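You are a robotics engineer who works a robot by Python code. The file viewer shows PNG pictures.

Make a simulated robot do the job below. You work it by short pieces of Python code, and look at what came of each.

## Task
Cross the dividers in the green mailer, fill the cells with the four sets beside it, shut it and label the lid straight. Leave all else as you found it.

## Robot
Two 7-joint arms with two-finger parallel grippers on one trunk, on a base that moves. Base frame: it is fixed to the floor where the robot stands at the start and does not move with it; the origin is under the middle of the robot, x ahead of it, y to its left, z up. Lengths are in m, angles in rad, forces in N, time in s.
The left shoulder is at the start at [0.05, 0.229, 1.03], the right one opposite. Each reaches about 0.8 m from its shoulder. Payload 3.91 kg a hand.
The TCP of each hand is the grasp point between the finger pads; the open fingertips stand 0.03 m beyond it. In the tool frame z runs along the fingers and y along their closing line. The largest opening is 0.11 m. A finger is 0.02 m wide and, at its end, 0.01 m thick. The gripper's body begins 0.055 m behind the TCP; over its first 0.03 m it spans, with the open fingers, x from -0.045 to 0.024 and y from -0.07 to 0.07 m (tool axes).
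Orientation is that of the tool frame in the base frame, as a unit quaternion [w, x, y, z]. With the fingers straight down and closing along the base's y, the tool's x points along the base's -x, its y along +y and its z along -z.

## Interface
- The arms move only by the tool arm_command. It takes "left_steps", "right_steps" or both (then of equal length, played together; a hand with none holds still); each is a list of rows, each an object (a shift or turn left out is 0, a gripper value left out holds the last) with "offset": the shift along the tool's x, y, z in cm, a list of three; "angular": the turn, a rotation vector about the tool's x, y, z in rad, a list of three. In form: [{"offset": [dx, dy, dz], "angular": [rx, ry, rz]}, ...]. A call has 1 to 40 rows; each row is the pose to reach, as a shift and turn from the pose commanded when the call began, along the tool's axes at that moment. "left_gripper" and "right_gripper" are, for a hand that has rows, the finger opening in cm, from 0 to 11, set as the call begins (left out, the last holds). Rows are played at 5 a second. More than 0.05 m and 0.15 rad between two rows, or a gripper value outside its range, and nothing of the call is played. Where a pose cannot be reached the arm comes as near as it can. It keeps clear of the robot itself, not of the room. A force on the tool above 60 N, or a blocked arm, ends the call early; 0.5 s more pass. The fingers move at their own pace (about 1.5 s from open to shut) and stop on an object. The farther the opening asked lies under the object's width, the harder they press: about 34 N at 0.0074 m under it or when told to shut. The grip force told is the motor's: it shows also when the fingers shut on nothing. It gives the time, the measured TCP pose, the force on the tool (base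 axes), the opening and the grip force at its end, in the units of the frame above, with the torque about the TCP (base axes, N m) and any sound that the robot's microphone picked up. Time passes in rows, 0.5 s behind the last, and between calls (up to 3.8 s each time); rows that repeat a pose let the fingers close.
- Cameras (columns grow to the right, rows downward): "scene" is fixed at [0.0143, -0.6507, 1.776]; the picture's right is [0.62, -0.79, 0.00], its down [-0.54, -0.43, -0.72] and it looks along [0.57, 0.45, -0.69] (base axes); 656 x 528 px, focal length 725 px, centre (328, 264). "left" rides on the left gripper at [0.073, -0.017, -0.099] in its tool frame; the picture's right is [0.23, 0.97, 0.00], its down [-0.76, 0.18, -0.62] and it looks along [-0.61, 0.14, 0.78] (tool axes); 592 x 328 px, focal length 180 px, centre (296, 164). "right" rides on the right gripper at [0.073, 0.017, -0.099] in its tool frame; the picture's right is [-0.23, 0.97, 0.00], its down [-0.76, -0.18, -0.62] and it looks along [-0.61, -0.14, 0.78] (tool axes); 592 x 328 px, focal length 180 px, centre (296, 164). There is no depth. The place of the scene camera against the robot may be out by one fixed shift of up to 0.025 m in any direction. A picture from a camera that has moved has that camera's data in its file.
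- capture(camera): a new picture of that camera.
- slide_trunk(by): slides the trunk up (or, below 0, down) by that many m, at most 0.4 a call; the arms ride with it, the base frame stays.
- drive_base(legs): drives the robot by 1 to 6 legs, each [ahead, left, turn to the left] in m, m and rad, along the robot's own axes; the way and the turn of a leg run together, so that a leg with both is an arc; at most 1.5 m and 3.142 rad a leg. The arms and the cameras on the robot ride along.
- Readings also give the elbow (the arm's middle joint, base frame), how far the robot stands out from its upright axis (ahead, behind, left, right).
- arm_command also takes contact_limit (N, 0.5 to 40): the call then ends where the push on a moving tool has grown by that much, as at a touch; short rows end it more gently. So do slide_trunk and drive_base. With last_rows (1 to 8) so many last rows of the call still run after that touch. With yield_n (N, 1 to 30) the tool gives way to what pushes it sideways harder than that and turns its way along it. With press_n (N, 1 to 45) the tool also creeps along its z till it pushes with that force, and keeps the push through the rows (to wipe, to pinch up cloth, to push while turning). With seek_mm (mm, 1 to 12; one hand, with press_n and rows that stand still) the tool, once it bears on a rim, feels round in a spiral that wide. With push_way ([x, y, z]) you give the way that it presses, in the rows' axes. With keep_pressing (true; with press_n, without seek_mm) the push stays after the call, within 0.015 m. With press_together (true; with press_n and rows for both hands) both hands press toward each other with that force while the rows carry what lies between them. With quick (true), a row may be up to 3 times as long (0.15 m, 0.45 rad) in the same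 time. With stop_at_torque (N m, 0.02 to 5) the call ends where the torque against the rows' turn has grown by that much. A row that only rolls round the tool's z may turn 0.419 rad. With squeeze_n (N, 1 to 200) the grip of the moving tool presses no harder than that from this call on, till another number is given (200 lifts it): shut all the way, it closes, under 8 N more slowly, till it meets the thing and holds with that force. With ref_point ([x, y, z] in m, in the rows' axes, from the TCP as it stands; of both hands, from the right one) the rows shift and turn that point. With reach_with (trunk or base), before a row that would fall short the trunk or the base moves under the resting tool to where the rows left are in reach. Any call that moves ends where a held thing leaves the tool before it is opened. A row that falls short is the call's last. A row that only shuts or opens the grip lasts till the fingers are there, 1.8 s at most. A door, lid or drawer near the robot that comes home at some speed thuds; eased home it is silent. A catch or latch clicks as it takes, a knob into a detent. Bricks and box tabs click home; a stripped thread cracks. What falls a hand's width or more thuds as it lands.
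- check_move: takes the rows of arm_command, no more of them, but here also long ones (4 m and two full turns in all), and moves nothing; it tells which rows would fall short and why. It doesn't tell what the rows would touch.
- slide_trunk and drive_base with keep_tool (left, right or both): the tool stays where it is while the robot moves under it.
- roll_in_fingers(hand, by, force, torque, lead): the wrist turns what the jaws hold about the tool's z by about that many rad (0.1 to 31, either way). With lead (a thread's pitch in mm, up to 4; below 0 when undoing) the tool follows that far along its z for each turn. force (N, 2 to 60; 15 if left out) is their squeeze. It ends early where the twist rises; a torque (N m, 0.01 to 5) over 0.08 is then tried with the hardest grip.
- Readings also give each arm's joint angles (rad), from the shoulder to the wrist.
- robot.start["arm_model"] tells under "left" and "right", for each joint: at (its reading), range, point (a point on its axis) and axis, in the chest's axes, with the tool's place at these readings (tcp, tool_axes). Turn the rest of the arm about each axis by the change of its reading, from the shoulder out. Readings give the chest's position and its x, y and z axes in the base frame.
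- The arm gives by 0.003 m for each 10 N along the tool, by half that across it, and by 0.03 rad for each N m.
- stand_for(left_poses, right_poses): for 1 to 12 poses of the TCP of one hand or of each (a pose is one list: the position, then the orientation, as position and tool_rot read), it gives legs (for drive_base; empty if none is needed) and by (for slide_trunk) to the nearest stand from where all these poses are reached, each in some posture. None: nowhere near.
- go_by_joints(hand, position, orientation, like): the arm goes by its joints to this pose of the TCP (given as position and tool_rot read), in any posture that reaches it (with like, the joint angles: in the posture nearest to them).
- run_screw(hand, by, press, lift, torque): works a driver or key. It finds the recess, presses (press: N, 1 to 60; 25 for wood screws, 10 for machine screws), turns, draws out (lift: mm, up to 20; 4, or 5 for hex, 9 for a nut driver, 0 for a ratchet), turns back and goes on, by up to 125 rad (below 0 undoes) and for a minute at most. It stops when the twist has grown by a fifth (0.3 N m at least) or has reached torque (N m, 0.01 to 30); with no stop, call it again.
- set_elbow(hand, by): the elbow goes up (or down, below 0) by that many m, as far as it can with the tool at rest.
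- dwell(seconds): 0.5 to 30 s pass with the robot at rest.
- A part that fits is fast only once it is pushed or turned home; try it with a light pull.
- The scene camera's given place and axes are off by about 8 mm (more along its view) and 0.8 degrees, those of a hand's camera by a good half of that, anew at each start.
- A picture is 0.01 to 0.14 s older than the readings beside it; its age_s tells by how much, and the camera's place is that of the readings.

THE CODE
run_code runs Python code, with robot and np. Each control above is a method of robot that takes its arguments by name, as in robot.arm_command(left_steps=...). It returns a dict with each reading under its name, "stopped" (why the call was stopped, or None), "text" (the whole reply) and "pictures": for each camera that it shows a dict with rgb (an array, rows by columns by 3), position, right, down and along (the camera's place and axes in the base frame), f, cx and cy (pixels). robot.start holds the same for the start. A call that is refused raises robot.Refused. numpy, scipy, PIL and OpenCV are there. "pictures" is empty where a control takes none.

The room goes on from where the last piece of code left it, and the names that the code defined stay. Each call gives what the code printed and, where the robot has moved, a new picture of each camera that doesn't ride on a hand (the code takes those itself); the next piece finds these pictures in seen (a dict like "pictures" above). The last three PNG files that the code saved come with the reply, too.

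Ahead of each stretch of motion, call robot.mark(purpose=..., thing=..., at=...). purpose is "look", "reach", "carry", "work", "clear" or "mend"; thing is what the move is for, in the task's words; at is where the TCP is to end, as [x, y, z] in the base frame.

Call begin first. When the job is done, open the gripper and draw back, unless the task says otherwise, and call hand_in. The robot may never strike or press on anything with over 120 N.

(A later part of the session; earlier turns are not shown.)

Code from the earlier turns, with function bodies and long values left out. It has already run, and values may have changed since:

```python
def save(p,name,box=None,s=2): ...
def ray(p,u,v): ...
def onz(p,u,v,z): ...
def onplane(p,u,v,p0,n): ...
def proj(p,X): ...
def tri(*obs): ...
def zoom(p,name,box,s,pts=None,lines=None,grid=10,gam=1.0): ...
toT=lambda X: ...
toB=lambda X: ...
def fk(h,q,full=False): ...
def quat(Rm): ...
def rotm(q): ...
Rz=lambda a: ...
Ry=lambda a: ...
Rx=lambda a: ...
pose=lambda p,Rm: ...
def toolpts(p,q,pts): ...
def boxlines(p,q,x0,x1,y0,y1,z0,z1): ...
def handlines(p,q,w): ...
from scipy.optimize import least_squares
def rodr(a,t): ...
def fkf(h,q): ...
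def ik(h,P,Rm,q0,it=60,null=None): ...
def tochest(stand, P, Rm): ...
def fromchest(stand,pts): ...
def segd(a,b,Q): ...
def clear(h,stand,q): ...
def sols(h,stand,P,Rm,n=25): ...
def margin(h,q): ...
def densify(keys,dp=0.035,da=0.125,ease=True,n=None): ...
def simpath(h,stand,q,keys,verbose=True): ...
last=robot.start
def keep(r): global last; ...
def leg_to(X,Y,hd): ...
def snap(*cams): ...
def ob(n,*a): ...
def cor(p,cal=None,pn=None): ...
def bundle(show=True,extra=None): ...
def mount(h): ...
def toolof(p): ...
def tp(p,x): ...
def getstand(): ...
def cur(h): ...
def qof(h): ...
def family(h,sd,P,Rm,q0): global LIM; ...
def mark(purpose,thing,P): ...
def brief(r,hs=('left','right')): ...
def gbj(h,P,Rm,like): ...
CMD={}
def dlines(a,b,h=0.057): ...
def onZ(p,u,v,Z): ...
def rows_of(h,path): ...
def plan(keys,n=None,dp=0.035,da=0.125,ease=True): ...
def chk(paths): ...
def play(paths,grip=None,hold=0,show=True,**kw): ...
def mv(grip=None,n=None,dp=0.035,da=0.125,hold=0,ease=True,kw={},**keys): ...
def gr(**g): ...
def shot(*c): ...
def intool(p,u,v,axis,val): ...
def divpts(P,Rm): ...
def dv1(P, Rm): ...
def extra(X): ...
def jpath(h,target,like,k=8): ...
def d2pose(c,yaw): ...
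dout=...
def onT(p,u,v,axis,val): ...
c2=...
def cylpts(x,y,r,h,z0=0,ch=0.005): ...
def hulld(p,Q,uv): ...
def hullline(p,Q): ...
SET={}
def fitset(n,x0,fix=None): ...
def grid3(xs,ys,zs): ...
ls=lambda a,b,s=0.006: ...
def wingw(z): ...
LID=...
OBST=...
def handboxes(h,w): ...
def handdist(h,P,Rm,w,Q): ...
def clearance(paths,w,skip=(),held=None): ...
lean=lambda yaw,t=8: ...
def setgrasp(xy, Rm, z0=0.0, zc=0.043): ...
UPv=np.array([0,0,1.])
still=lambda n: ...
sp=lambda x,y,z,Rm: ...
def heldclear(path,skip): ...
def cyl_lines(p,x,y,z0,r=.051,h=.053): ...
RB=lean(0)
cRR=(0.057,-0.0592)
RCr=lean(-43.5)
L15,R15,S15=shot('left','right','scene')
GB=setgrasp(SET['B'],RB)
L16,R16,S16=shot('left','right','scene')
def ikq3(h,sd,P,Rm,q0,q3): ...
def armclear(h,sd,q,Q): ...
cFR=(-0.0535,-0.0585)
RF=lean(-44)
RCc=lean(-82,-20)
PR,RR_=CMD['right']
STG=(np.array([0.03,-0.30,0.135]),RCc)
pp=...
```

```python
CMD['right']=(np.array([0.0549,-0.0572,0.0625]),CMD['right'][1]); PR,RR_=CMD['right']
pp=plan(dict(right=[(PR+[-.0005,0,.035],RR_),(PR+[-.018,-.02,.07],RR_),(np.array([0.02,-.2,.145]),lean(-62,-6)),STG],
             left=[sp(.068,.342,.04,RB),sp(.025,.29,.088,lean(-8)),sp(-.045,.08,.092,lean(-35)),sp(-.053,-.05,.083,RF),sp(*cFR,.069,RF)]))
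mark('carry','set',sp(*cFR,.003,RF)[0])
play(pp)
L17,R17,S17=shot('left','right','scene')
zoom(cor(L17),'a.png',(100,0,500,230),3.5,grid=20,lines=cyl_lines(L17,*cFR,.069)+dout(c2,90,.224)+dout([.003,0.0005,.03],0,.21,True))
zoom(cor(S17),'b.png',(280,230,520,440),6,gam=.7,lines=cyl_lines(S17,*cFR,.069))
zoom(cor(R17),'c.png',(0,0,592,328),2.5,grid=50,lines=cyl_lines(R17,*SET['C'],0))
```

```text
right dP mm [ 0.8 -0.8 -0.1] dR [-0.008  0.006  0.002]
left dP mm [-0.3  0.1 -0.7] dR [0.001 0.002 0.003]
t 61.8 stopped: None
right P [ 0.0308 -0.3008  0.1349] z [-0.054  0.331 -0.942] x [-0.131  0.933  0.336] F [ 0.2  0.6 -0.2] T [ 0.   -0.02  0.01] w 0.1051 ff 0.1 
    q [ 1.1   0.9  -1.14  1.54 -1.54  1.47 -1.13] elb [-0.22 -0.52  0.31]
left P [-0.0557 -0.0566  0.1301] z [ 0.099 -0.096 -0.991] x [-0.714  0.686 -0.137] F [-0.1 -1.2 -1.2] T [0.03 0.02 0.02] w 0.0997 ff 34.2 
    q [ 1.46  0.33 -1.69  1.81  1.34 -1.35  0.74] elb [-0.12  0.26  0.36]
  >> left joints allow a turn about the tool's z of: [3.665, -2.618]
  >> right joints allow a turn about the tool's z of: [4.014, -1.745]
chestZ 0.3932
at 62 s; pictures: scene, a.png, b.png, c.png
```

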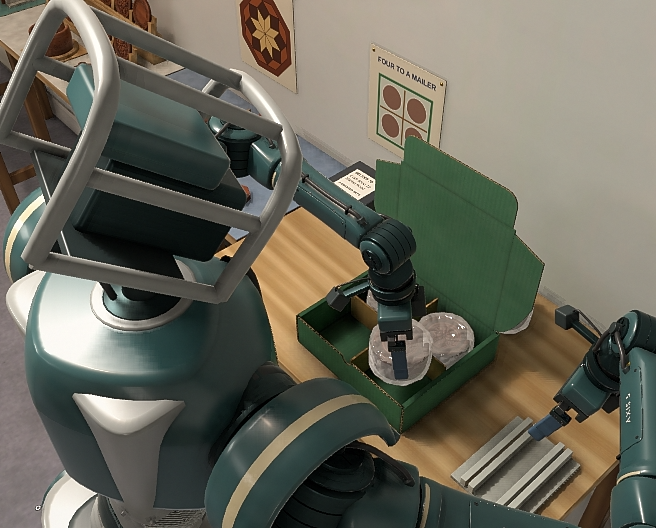

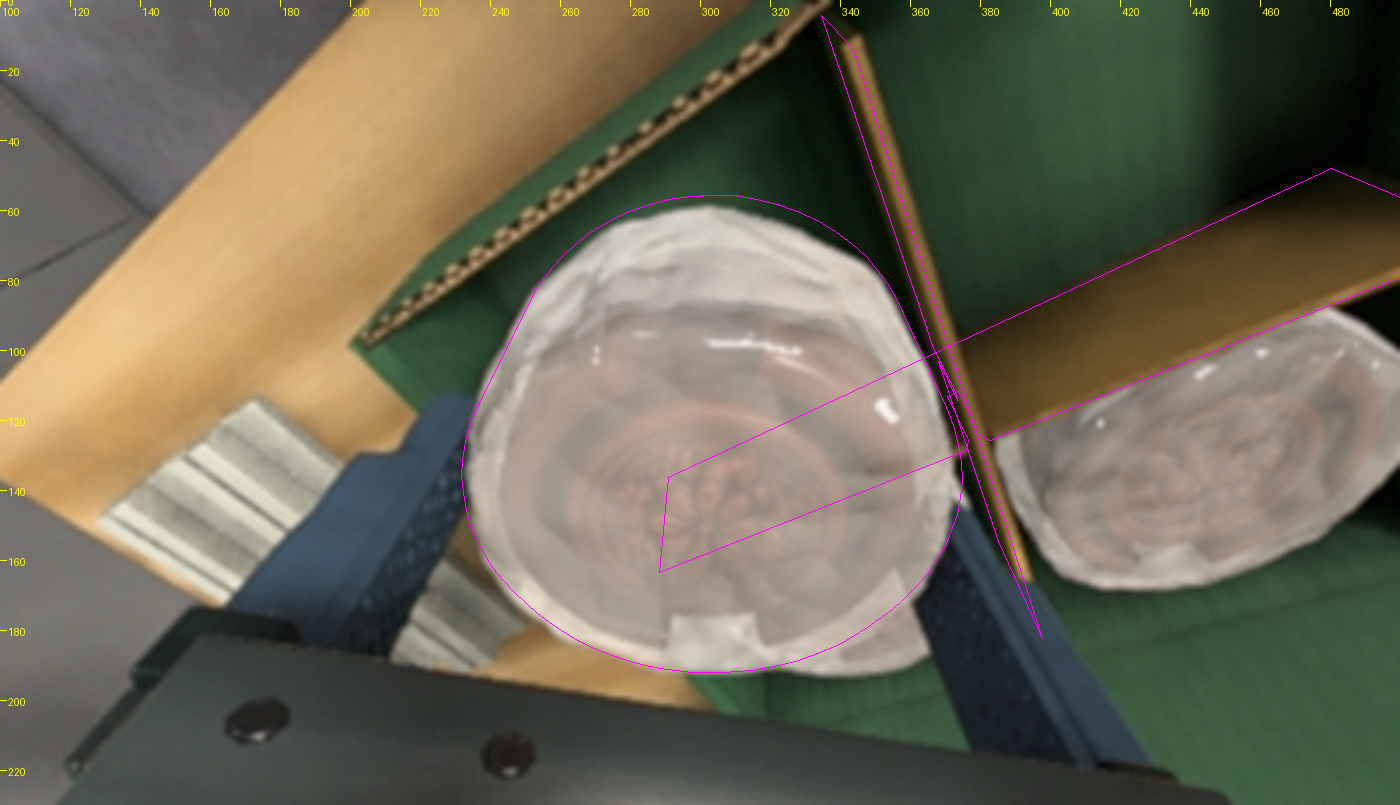

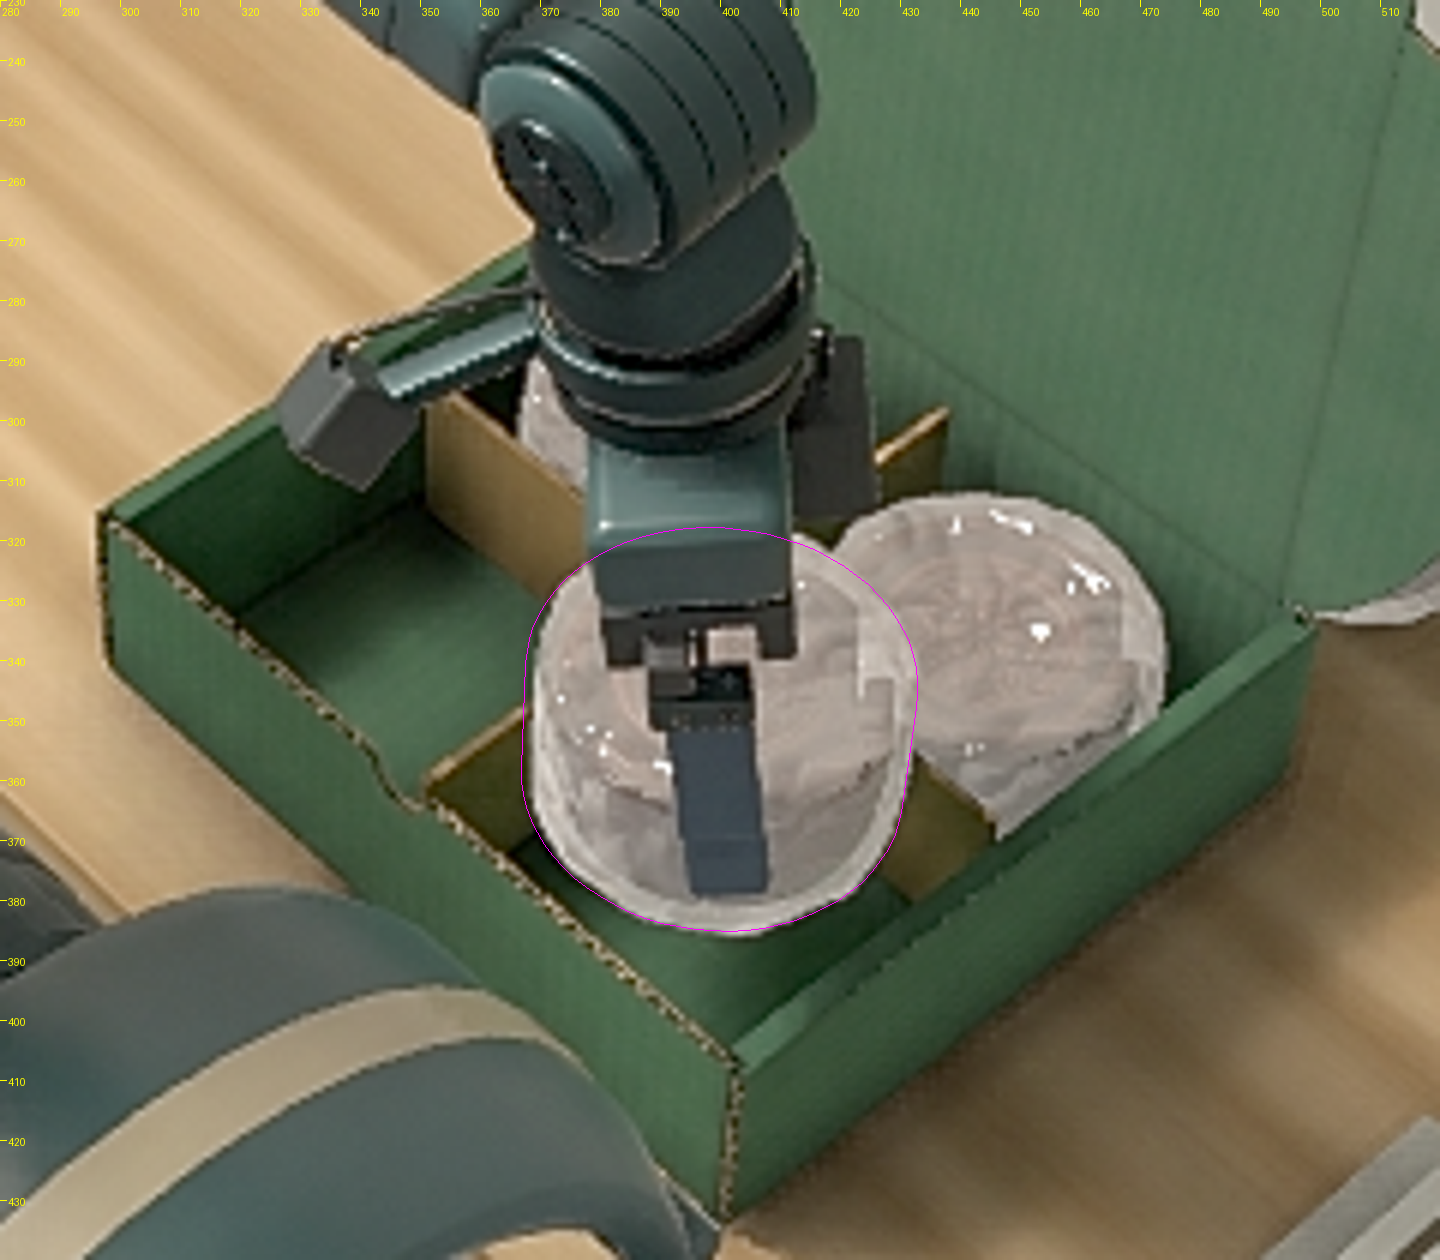

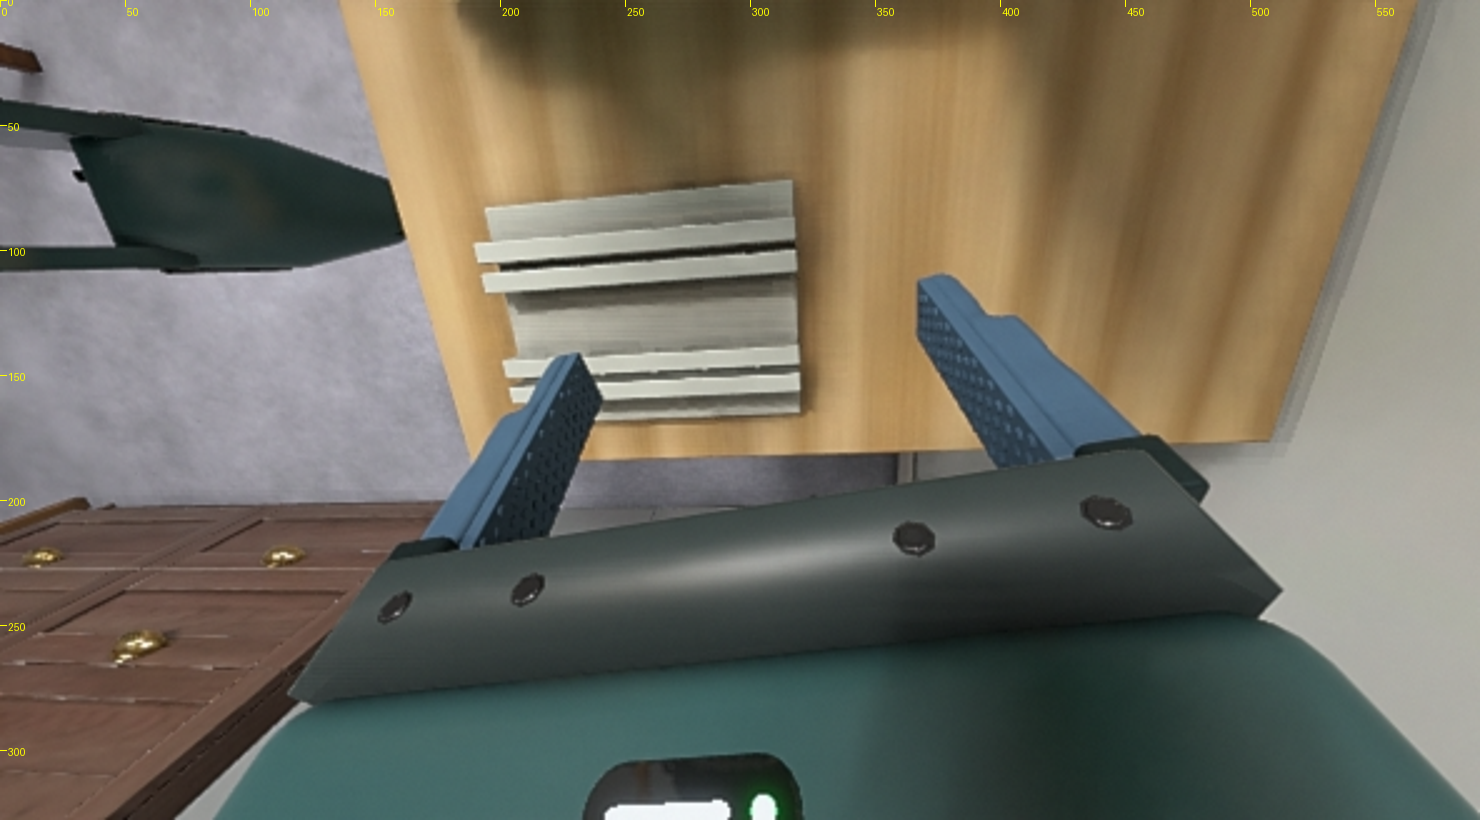

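```python
r=mv(left=[sp(*cFR,.001,RF)],n=10,ease=False,kw=dict(contact_limit=4.0))
zb=(cur('left')[0]+RF[:,2]*.019-[0,0,.043]); print('set bottom',zb)
if zb[2]<0.006:
    PL,RL_=CMD['left']
    LP=(np.array([-.075,.03,.17]),lean(-30,12))
    p={'left':[CMD['left']]*3+densify([CMD['left'],(PL+[0,0,.04],RL_),LP])}
    mark('clear','set',LP[0])
    play(p,{'left':10.5})
L18,S18=shot('left','scene')
zoom(cor(L18),'a.png',(0,0,592,328),2.5,grid=50,lines=dout(c2,90,.224)+dout([.003,0.0005,.03],0,.21,True))
```

```text
left resync
left dP mm [0.6 0.8 1.2] dR [0.001 0.002 0.003]
t 65.3 stopped: stopped in row 10 (left hand): the force on the tool changed by as much as was asked; the commanded pose now lies on the row's line, as far along as the tool got
left P [-0.0548 -0.0559  0.064 ] z [ 0.099 -0.096 -0.991] x [-0.714  0.686 -0.137] F [ 0.6 -0.5 -1.1] T [ 0.02 -0.02  0.03] w 0.0997 ff 33.7 
    q [ 1.34  0.3  -1.78  1.73  1.21 -1.24  0.73] elb [-0.12  0.25  0.33]
  >> left joints allow a turn about the tool's z of: [3.84, -2.967]
  >> stopped in row 10 (left hand): the force on the tool changed by as much as was asked; the commanded pose now lies on the row's line, as far along as the tool got
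chestZ 0.3988
set bottom [-0.0529 -0.0577  0.0022]
left dP mm [-0.7  1.   0.3] dR [-0.005 -0.002 -0.005]
t 67.9 stopped: None
left P [-0.0757  0.031   0.1703] z [ 0.181 -0.11  -0.977] x [-0.844  0.492 -0.212] F [0.5 0.2 0.1] T [-0.03 -0.02 -0.02] w 0.1048 ff 0.2 
    q [ 1.5   0.65 -1.64  2.13  1.29 -1.38  0.97] elb [-0.16  0.35  0.38]
  >> left joints allow a turn about the tool's z of: [4.014, -2.094]
chestZ 0.3993
at 68 s; pictures: scene, a.png
```

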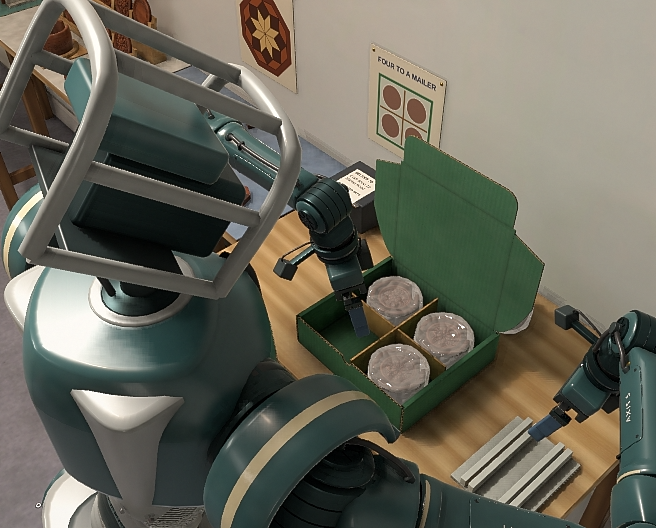

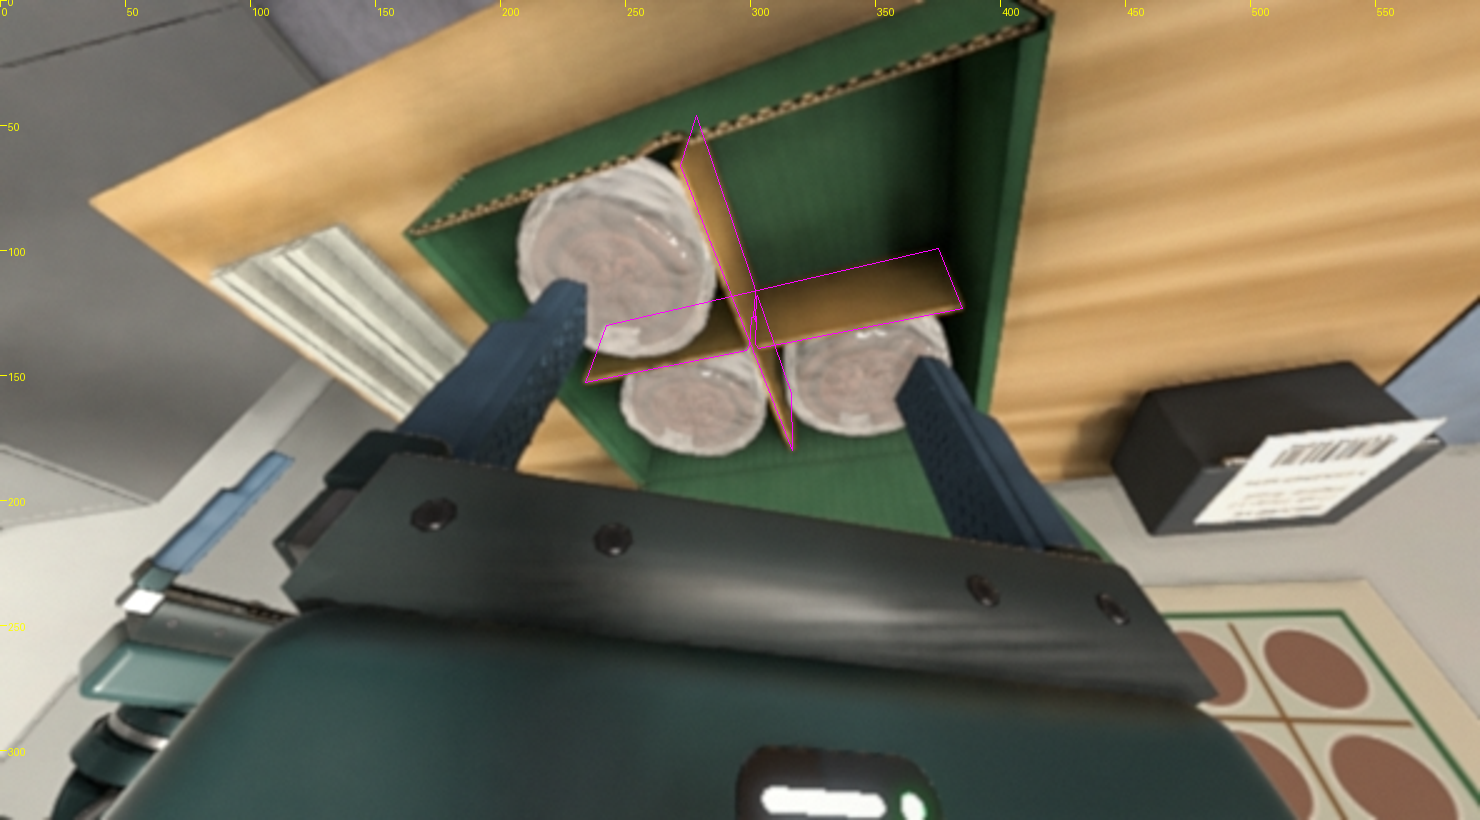

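```python
OBST['B']=cylpts(-.053,-.058,.051,.053,.003)
GC=setgrasp(SET['C'],RCc)
lg=leg_to(-.425,-.15,33); print(lg)
mark('reach','set behind the lid',GC)
r=keep(robot.drive_base(legs=[lg],keep_tool='right')); brief(r); print(getstand())
CMD['left']=cur('left'); CMD['right']=cur('right')
R19=shot('right'); zoom(cor(R19),'a.png',(0,0,592,328),2.5,grid=50)
```

```text
[0.0125658994200072, -0.10109000139493948, 0.5721941659151486]
t 72.9 stopped: None
left P [-0.1423  0.1343  0.1694] z [ 0.21   0.006 -0.978] x [-0.977 -0.035 -0.21 ] F [ 0.1  0.3 -0.6] T [-0.02  0.03 -0.02] w 0.1048 ff 0.0 
    q [ 1.5   0.65 -1.64  2.13  1.29 -1.38  0.97] elb [-0.38  0.36  0.38]
right P [ 0.0307 -0.3021  0.1359] z [-0.052  0.328 -0.943] x [-0.13   0.934  0.332] F [0.1 1.  0.4] T [ 0.01 -0.04  0.  ] w 0.1051 ff 0.0 
    q [ 0.77  1.81 -1.2   2.21 -1.4   0.89 -0.83] elb [-0.12 -0.59  0.45]
chestZ 0.3976
(np.float64(-0.42243366089609996), np.float64(-0.14746640049533694), np.float64(32.645100435458204), np.float64(0.39760000000000006))
at 73 s; pictures: scene, a.png
```

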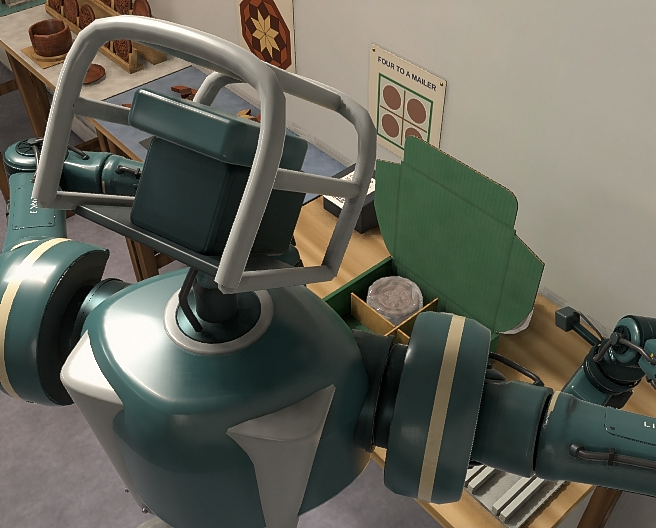

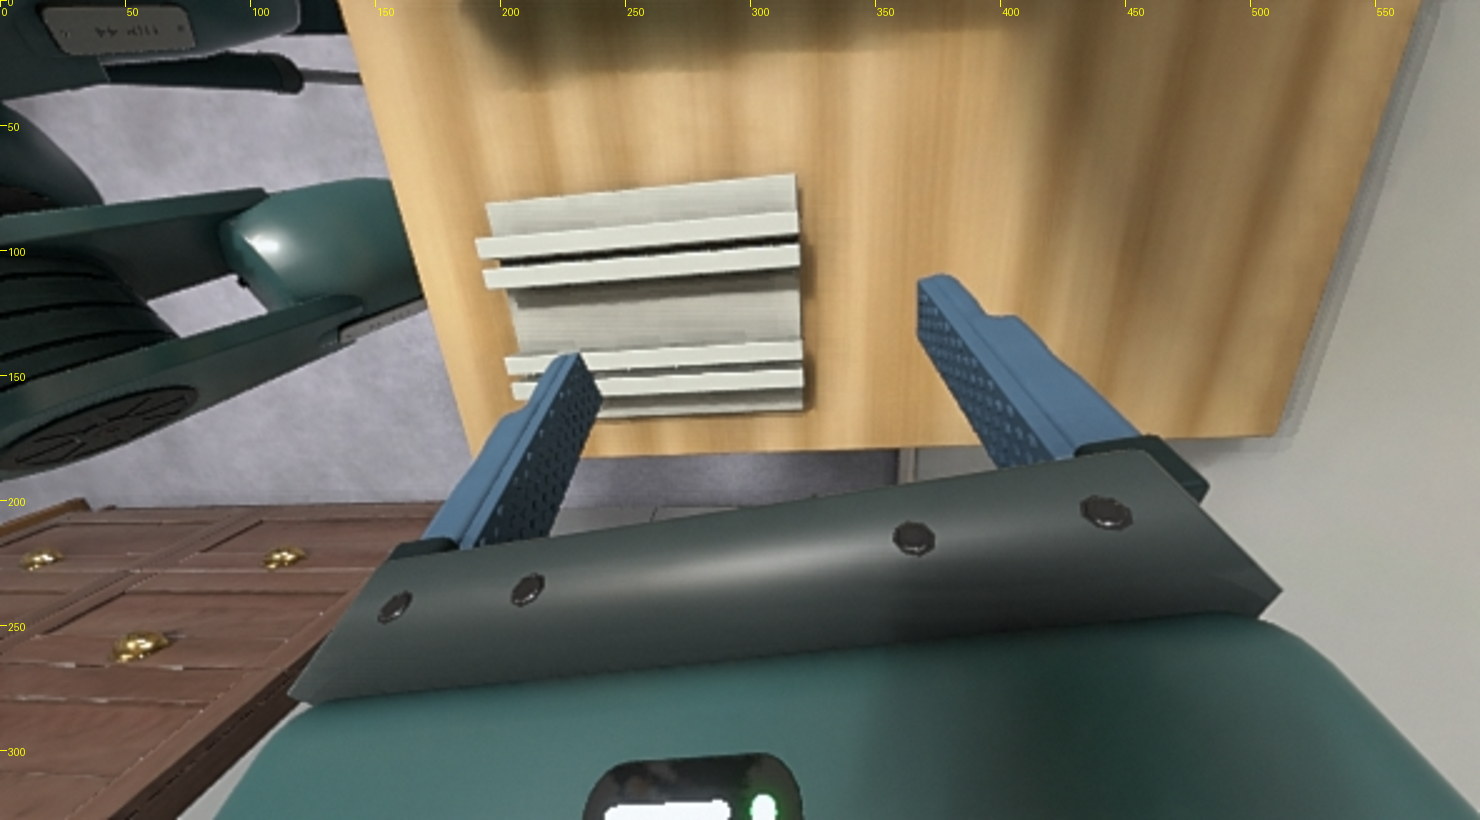

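```python
CMD['right']=((cur('right')[0]+toT(toolof(R19)[0]))/2,CMD['right'][1])
preC=GC+np.array([0.004,-0.04,0.035])
LW=(np.array([-.165,.275,.17]),CMD['left'][1])
pp=plan(dict(right=[(np.array([.15,-.29,.125]),RCc),(np.array([.215,-.22,.11]),RCc),(preC,RCc)],left=[LW]))
r=chk(pp); clearance(pp,.11)
sd=getstand()
def armsim(h,path,q3s=(-1.2,-1.5),Q=LID):
    for q3 in q3s:
        q=qof(h); o=[]
        for P,Rm in path:
            q,e=ikq3(h,sd,P,Rm,q,q3); o.append(int(1000*armclear(h,sd,q,Q)) if e<2e-3 else None)
        print(q3,o)
armsim('right',pp['right']+[(GC,RCc)])
```

```text
check 11 rows: every row is in reach
right clear mm(row): {'lid': (29.9, 11), 'box': (34.5, 10), 'wall': (24.2, 10), 'C': (23.1, 11)}
left clear mm(row): {}
-1.2 [164, 156, 151, 151, 147, 136, 121, 100, 78, 60, 53, 24]
-1.5 [164, 156, 151, 151, 147, 136, 121, 101, 80, 63, 55, 26]
at 73 s; pictures: scene
```

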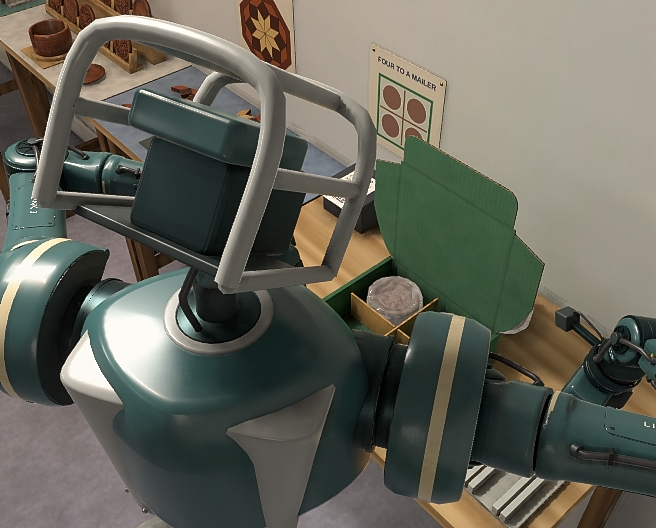

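```python
print('table back edge',onZ(R19,540,95,0),onZ(R19,511,174,0))
play(pp,{'right':11})
R20,S20=shot('right','scene')
zoom(cor(R20),'a.png',(100,0,500,230),3.5,grid=20,lines=cyl_lines(R20,*SET['C'],0))
zoom(cor(S20),'b.png',(440,160,656,400),5,gam=.8)
```

```text
table back edge [ 0.3048 -0.2791  0.    ] [ 0.3025 -0.3785  0.    ]
right dP mm [-2.9 -1.6  0.9] dR [0.004 0.001 0.001]
left dP mm [-0.6 -0.1 -1.5] dR [-0. -0.  0.]
t 75.5 stopped: None
right P [ 0.2115 -0.1209  0.0968] z [-0.049  0.342 -0.938] x [-0.131  0.929  0.346] F [ 0.   0.  -0.8] T [-0.01 -0.03  0.01] w 0.1103 ff 0.1 
    q [ 1.03  0.91 -1.12  1.31 -1.62  1.26 -0.85] elb [ 0.02 -0.41  0.31]
left P [-0.1656  0.2749  0.1685] z [ 0.21   0.006 -0.978] x [-0.977 -0.035 -0.21 ] F [ 0.1  0.4 -0.3] T [-0.    0.01  0.  ] w 0.1048 ff 0.0 
    q [ 1.48  1.   -1.61  2.    1.38 -1.3   0.49] elb [-0.48  0.38  0.38]
  >> left joints allow a turn about the tool's z of: [3.491, -2.443]
  >> right joints allow a turn about the tool's z of: [3.84, -2.094]
chestZ 0.3999
at 76 s; pictures: scene, a.png, b.png
```

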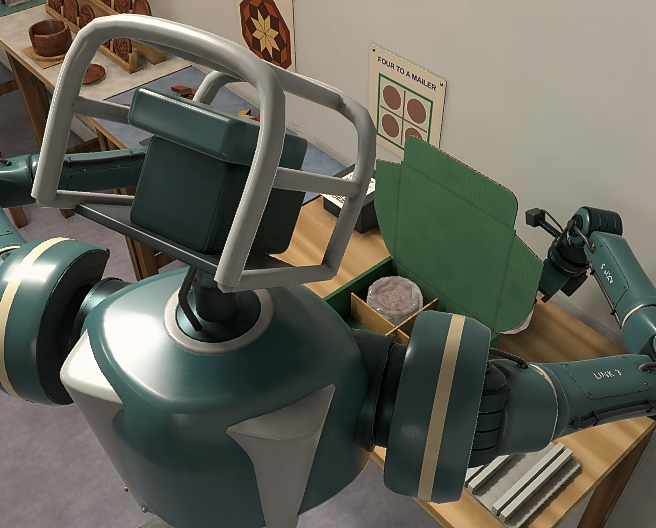

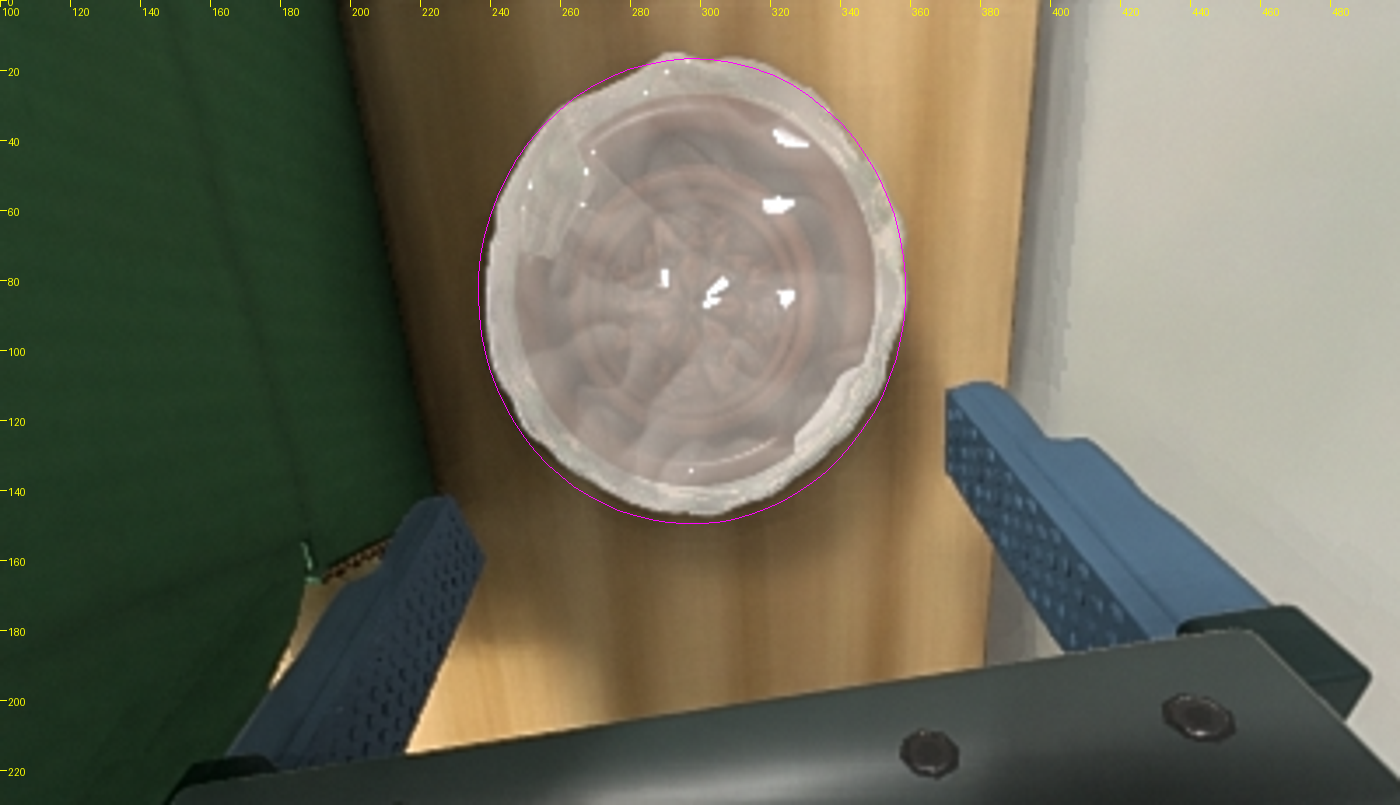

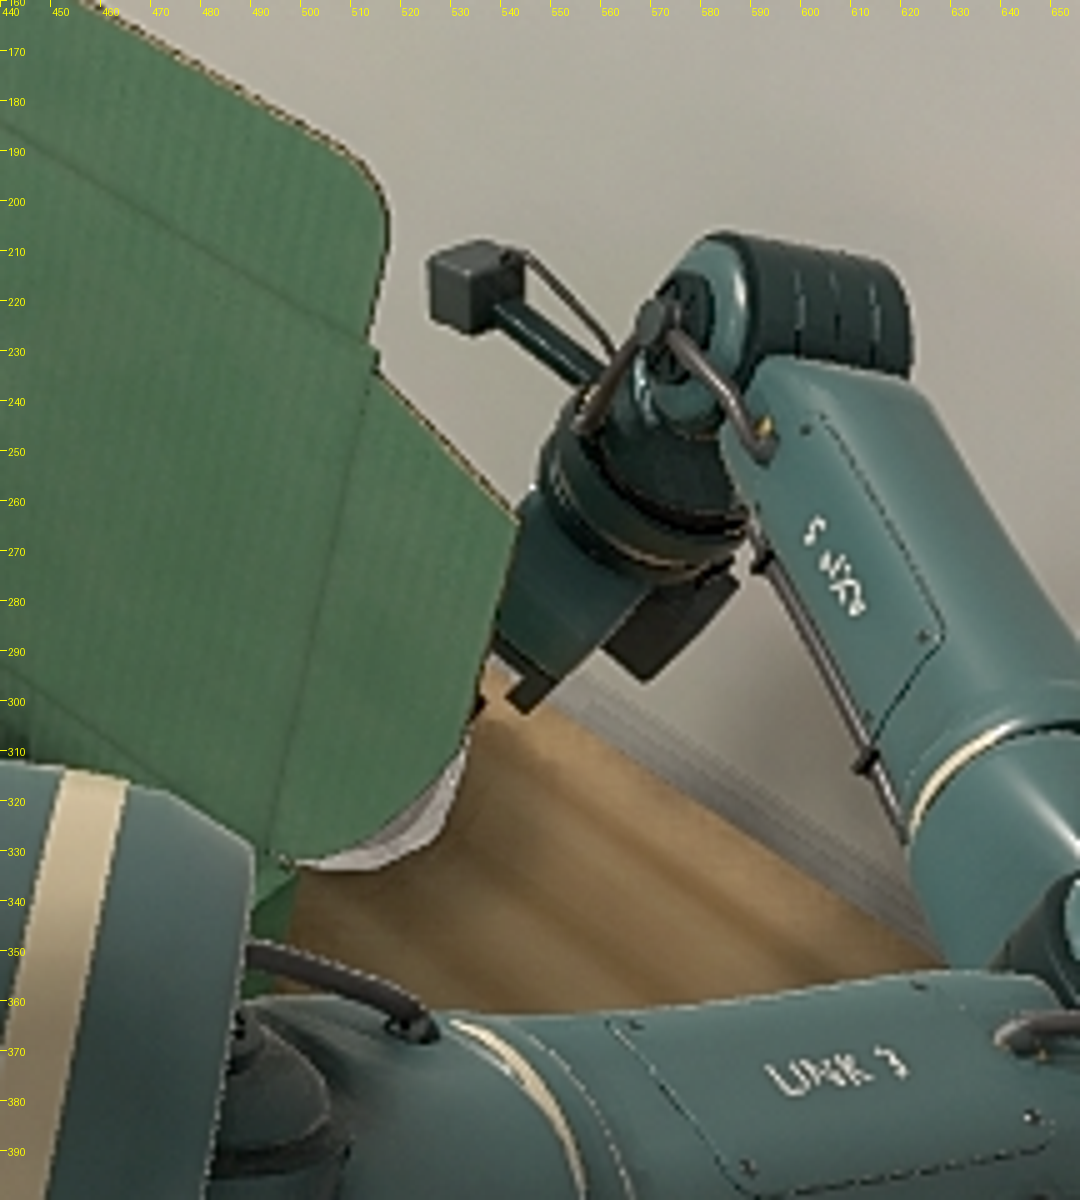

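```python
uv=[(238.6,83),(248.6,45.7),(264.3,28.6),(294.3,15),(325.7,21.4),(348.6,45.7),(359.4,80),(351.4,114.3),(328.6,137),(300,147.4),(271.4,138.6),(248.6,117)]
s=least_squares(lambda x:hulld(cor(R20),cylpts(*x,.053),uv),list(SET['C'])+[.05],x_scale=.01); Pp=toT(toolof(R20)[0]); print(s.x,Pp,cur('right')[0])
mid=(Pp+cur('right')[0])/2
SET['C']=s.x[:2]+(mid-Pp)[:2]; CMD['right']=(mid,CMD['right'][1]); GC=setgrasp(SET['C'],RCc); print(GC)
mv(right=[(GC-RCc[:,2]*0.022,RCc),(GC,RCc)],n=6)
R21=shot('right'); zoom(cor(R21),'a.png',(100,0,500,230),3.5,grid=20,lines=cyl_lines(R21,*SET['C'],0))
if not last['stopped'] and np.linalg.norm(last['right_ft_force'])<3: gr(right=0)
R22=shot('right'); zoom(cor(R22),'b.png',(100,0,500,230),3.5,grid=20,lines=cyl_lines(R22,*SET['C'],0))
```

```text
[ 0.2108 -0.071   0.05  ] [ 0.2115 -0.1195  0.0958] [ 0.2115 -0.1209  0.0968]
[ 0.2117 -0.0782  0.0609]
right dP mm [ 0.8 -0.   1. ] dR [0.004 0.001 0.001]
t 77.3 stopped: None
right P [ 0.2126 -0.0782  0.0619] z [-0.049  0.342 -0.938] x [-0.131  0.929  0.346] F [-1.   0.2  1. ] T [-0.04  0.01 -0.02] w 0.1103 ff 0.1 
    q [ 1.03  0.76 -1.15  1.16 -1.67  1.21 -0.86] elb [ 0.03 -0.37  0.28]
  >> right joints allow a turn about the tool's z of: [3.84, -2.094]
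chestZ 0.3999
right dP mm [1.  0.1 1.1] dR [0.004 0.001 0.001]
t 78.3 stopped: None
right P [ 0.2127 -0.0781  0.062 ] z [-0.049  0.342 -0.938] x [-0.131  0.929  0.346] F [ 0.4  0.2 -0.3] T [ 0.01  0.   -0.01] w 0.1 ff 33.4 
    q [ 1.03  0.76 -1.15  1.16 -1.67  1.21 -0.86] elb [ 0.03 -0.37  0.29]
  >> left_mean force: [-0.19, 0.07, 0.0]
  >> right_mean force: [-0.1, -0.18, 0.01]
  >> right joints allow a turn about the tool's z of: [3.84, -2.094]
chestZ 0.3999
at 78 s; pictures: scene, a.png, b.png
```

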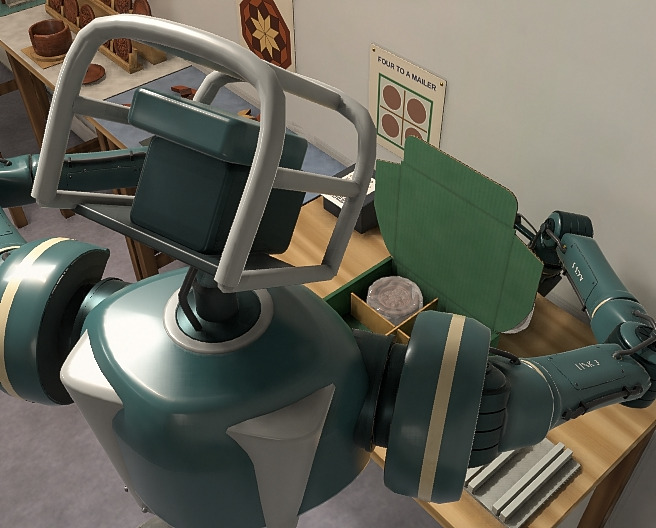

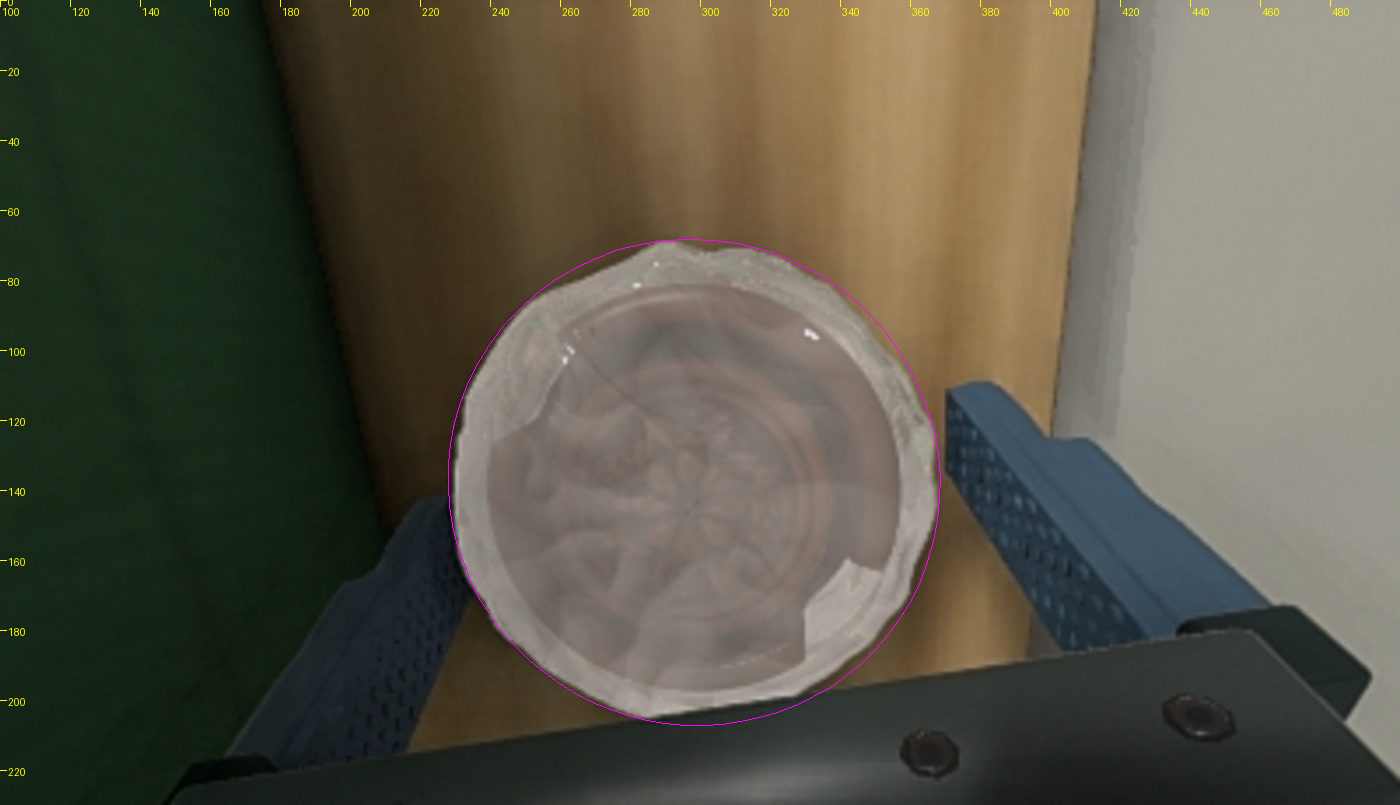

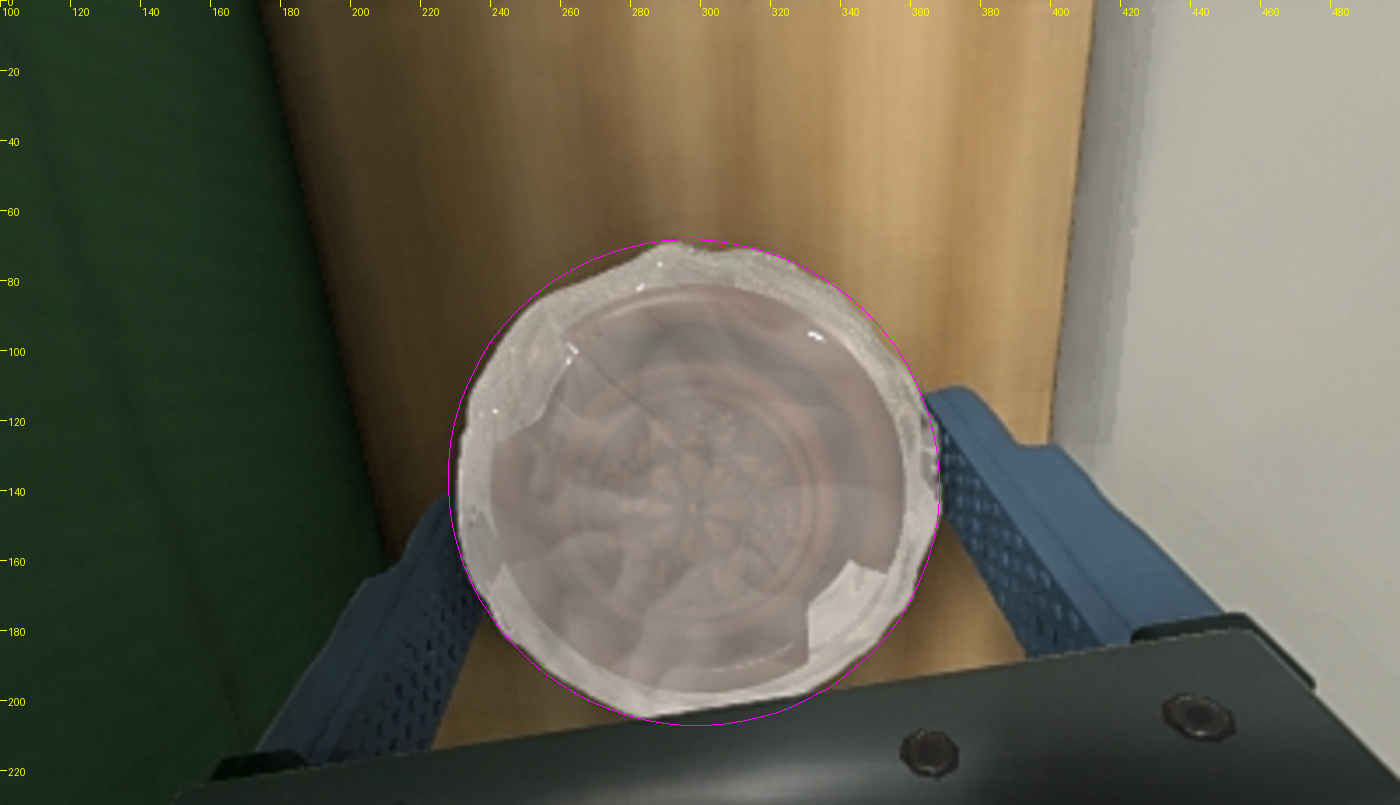

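```python
del OBST['C']; CMD['right']=(CMD['right'][0]+[.0005,0,.0005],CMD['right'][1])
cFL=(-0.0545,0.0605); RFl=lean(-42,-20)
pp=plan(dict(right=[sp(.211,-.095,.025,RCc),sp(.205,-.22,.065,RCc),sp(.115,-.295,.088,lean(-76,-20)),sp(.015,-.22,.09,lean(-62,-20)),sp(-.035,-.05,.09,lean(-50,-20)),sp(-.054,.055,.083,RFl),sp(*cFL,.069,RFl)]))
r=chk(pp); clearance(pp,.101); heldclear(pp['right'],''); armsim('right',pp['right'])
for yaw in (-40,-43,-46):
    print(yaw,end=' '); clearance({'right':[sp(*cFL,.003,lean(yaw,-20))]},.101)
```

```text
check 22 rows: every row is in reach
right clear mm(row): {'lid': (30.7, 3), 'box': (32.3, 1), 'cross': (41.7, 22), 'wall': (31.5, 1), 'D': (42.0, 1)}
  held: {'box': (7.3, 22), 'cross': (12.8, 22), 'A': (20.6, 22), 'D': (34.0, 18), 'B': (24.4, 22)}
-1.2 [31, 49, 70, 93, 115, 133, 148, 159, 161, 148, 128, 110, 94, 81, 73, 68, 63, 66, 58, 53, 51, 52]
-1.5 [34, 52, 72, 94, 115, 133, 148, 159, 161, 148, 128, 110, 94, 81, 73, 68, 63, 64, 62, 52, 46, 47]
-40 right clear mm(row): {'box': (5.8, 1), 'cross': (0.0, 1), 'A': (22.1, 1), 'B': (16.0, 1)}
-43 right clear mm(row): {'box': (7.1, 1), 'cross': (1.5, 1), 'A': (18.9, 1), 'B': (18.9, 1)}
-46 right clear mm(row): {'box': (6.2, 1), 'cross': (0.0, 1), 'A': (15.8, 1), 'B': (22.0, 1)}
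at 78 s; pictures: scene
```

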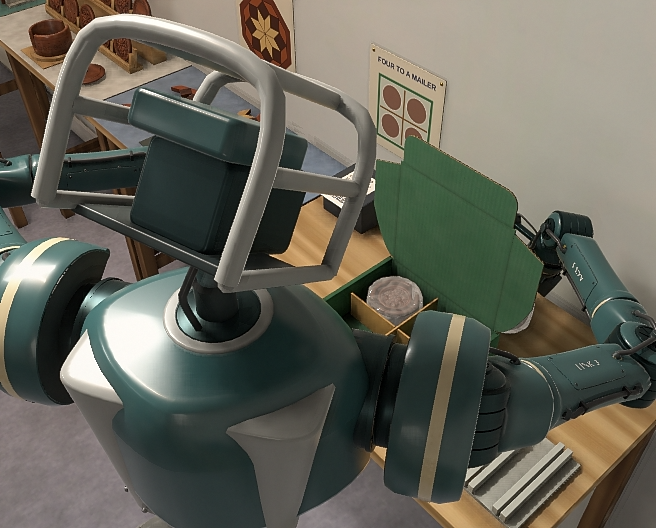

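```python
cFL=(-0.055,0.0618); RFl=lean(-43,-20)
pp=plan(dict(right=[sp(.211,-.095,.025,RCc),sp(.205,-.22,.065,RCc),sp(.115,-.295,.088,lean(-76,-20)),sp(.015,-.22,.09,lean(-62,-20)),sp(-.035,-.05,.09,lean(-50,-20)),sp(-.054,.056,.083,RFl),sp(*cFL,.070,RFl)]))
mark('carry','set',sp(*cFL,.003,RFl)[0])
play(pp)
R23,L23,S23=shot('right','left','scene')
boxtop=[[toB(x) for x in [(-.111,-.12,.067),(-.111,.12,.067),(.111,.12,.067),(.111,-.12,.067),(-.111,-.12,.067)]]]
zoom(cor(R23),'a.png',(100,0,500,230),3.5,grid=20,lines=cyl_lines(R23,*cFL,.070)+dout(c2,90,.224)+dout([.003,0.0005,.03],0,.21,True)+boxtop)
zoom(cor(L23),'b.png',(0,0,592,328),2.5,grid=50,lines=cyl_lines(L23,*cFL,.070)+boxtop)
```

```text
right dP mm [ 0.1  1.8 -0.4] dR [ 0.005 -0.001  0.001]
t 83.1 stopped: None
right P [-0.0502  0.0592  0.1305] z [-0.249  0.237 -0.939] x [-0.688  0.639  0.344] F [ 0.2  0.4 -2.2] T [ 0.   -0.06 -0.02] w 0.1 ff 34.0 
    q [ 1.08  0.49 -1.24  1.75 -1.77  1.44 -0.66] elb [ 0.02 -0.28  0.27]
  >> right joints allow a turn about the tool's z of: [3.84, -2.269]
chestZ 0.3994
at 83 s; pictures: scene, a.png, b.png
```

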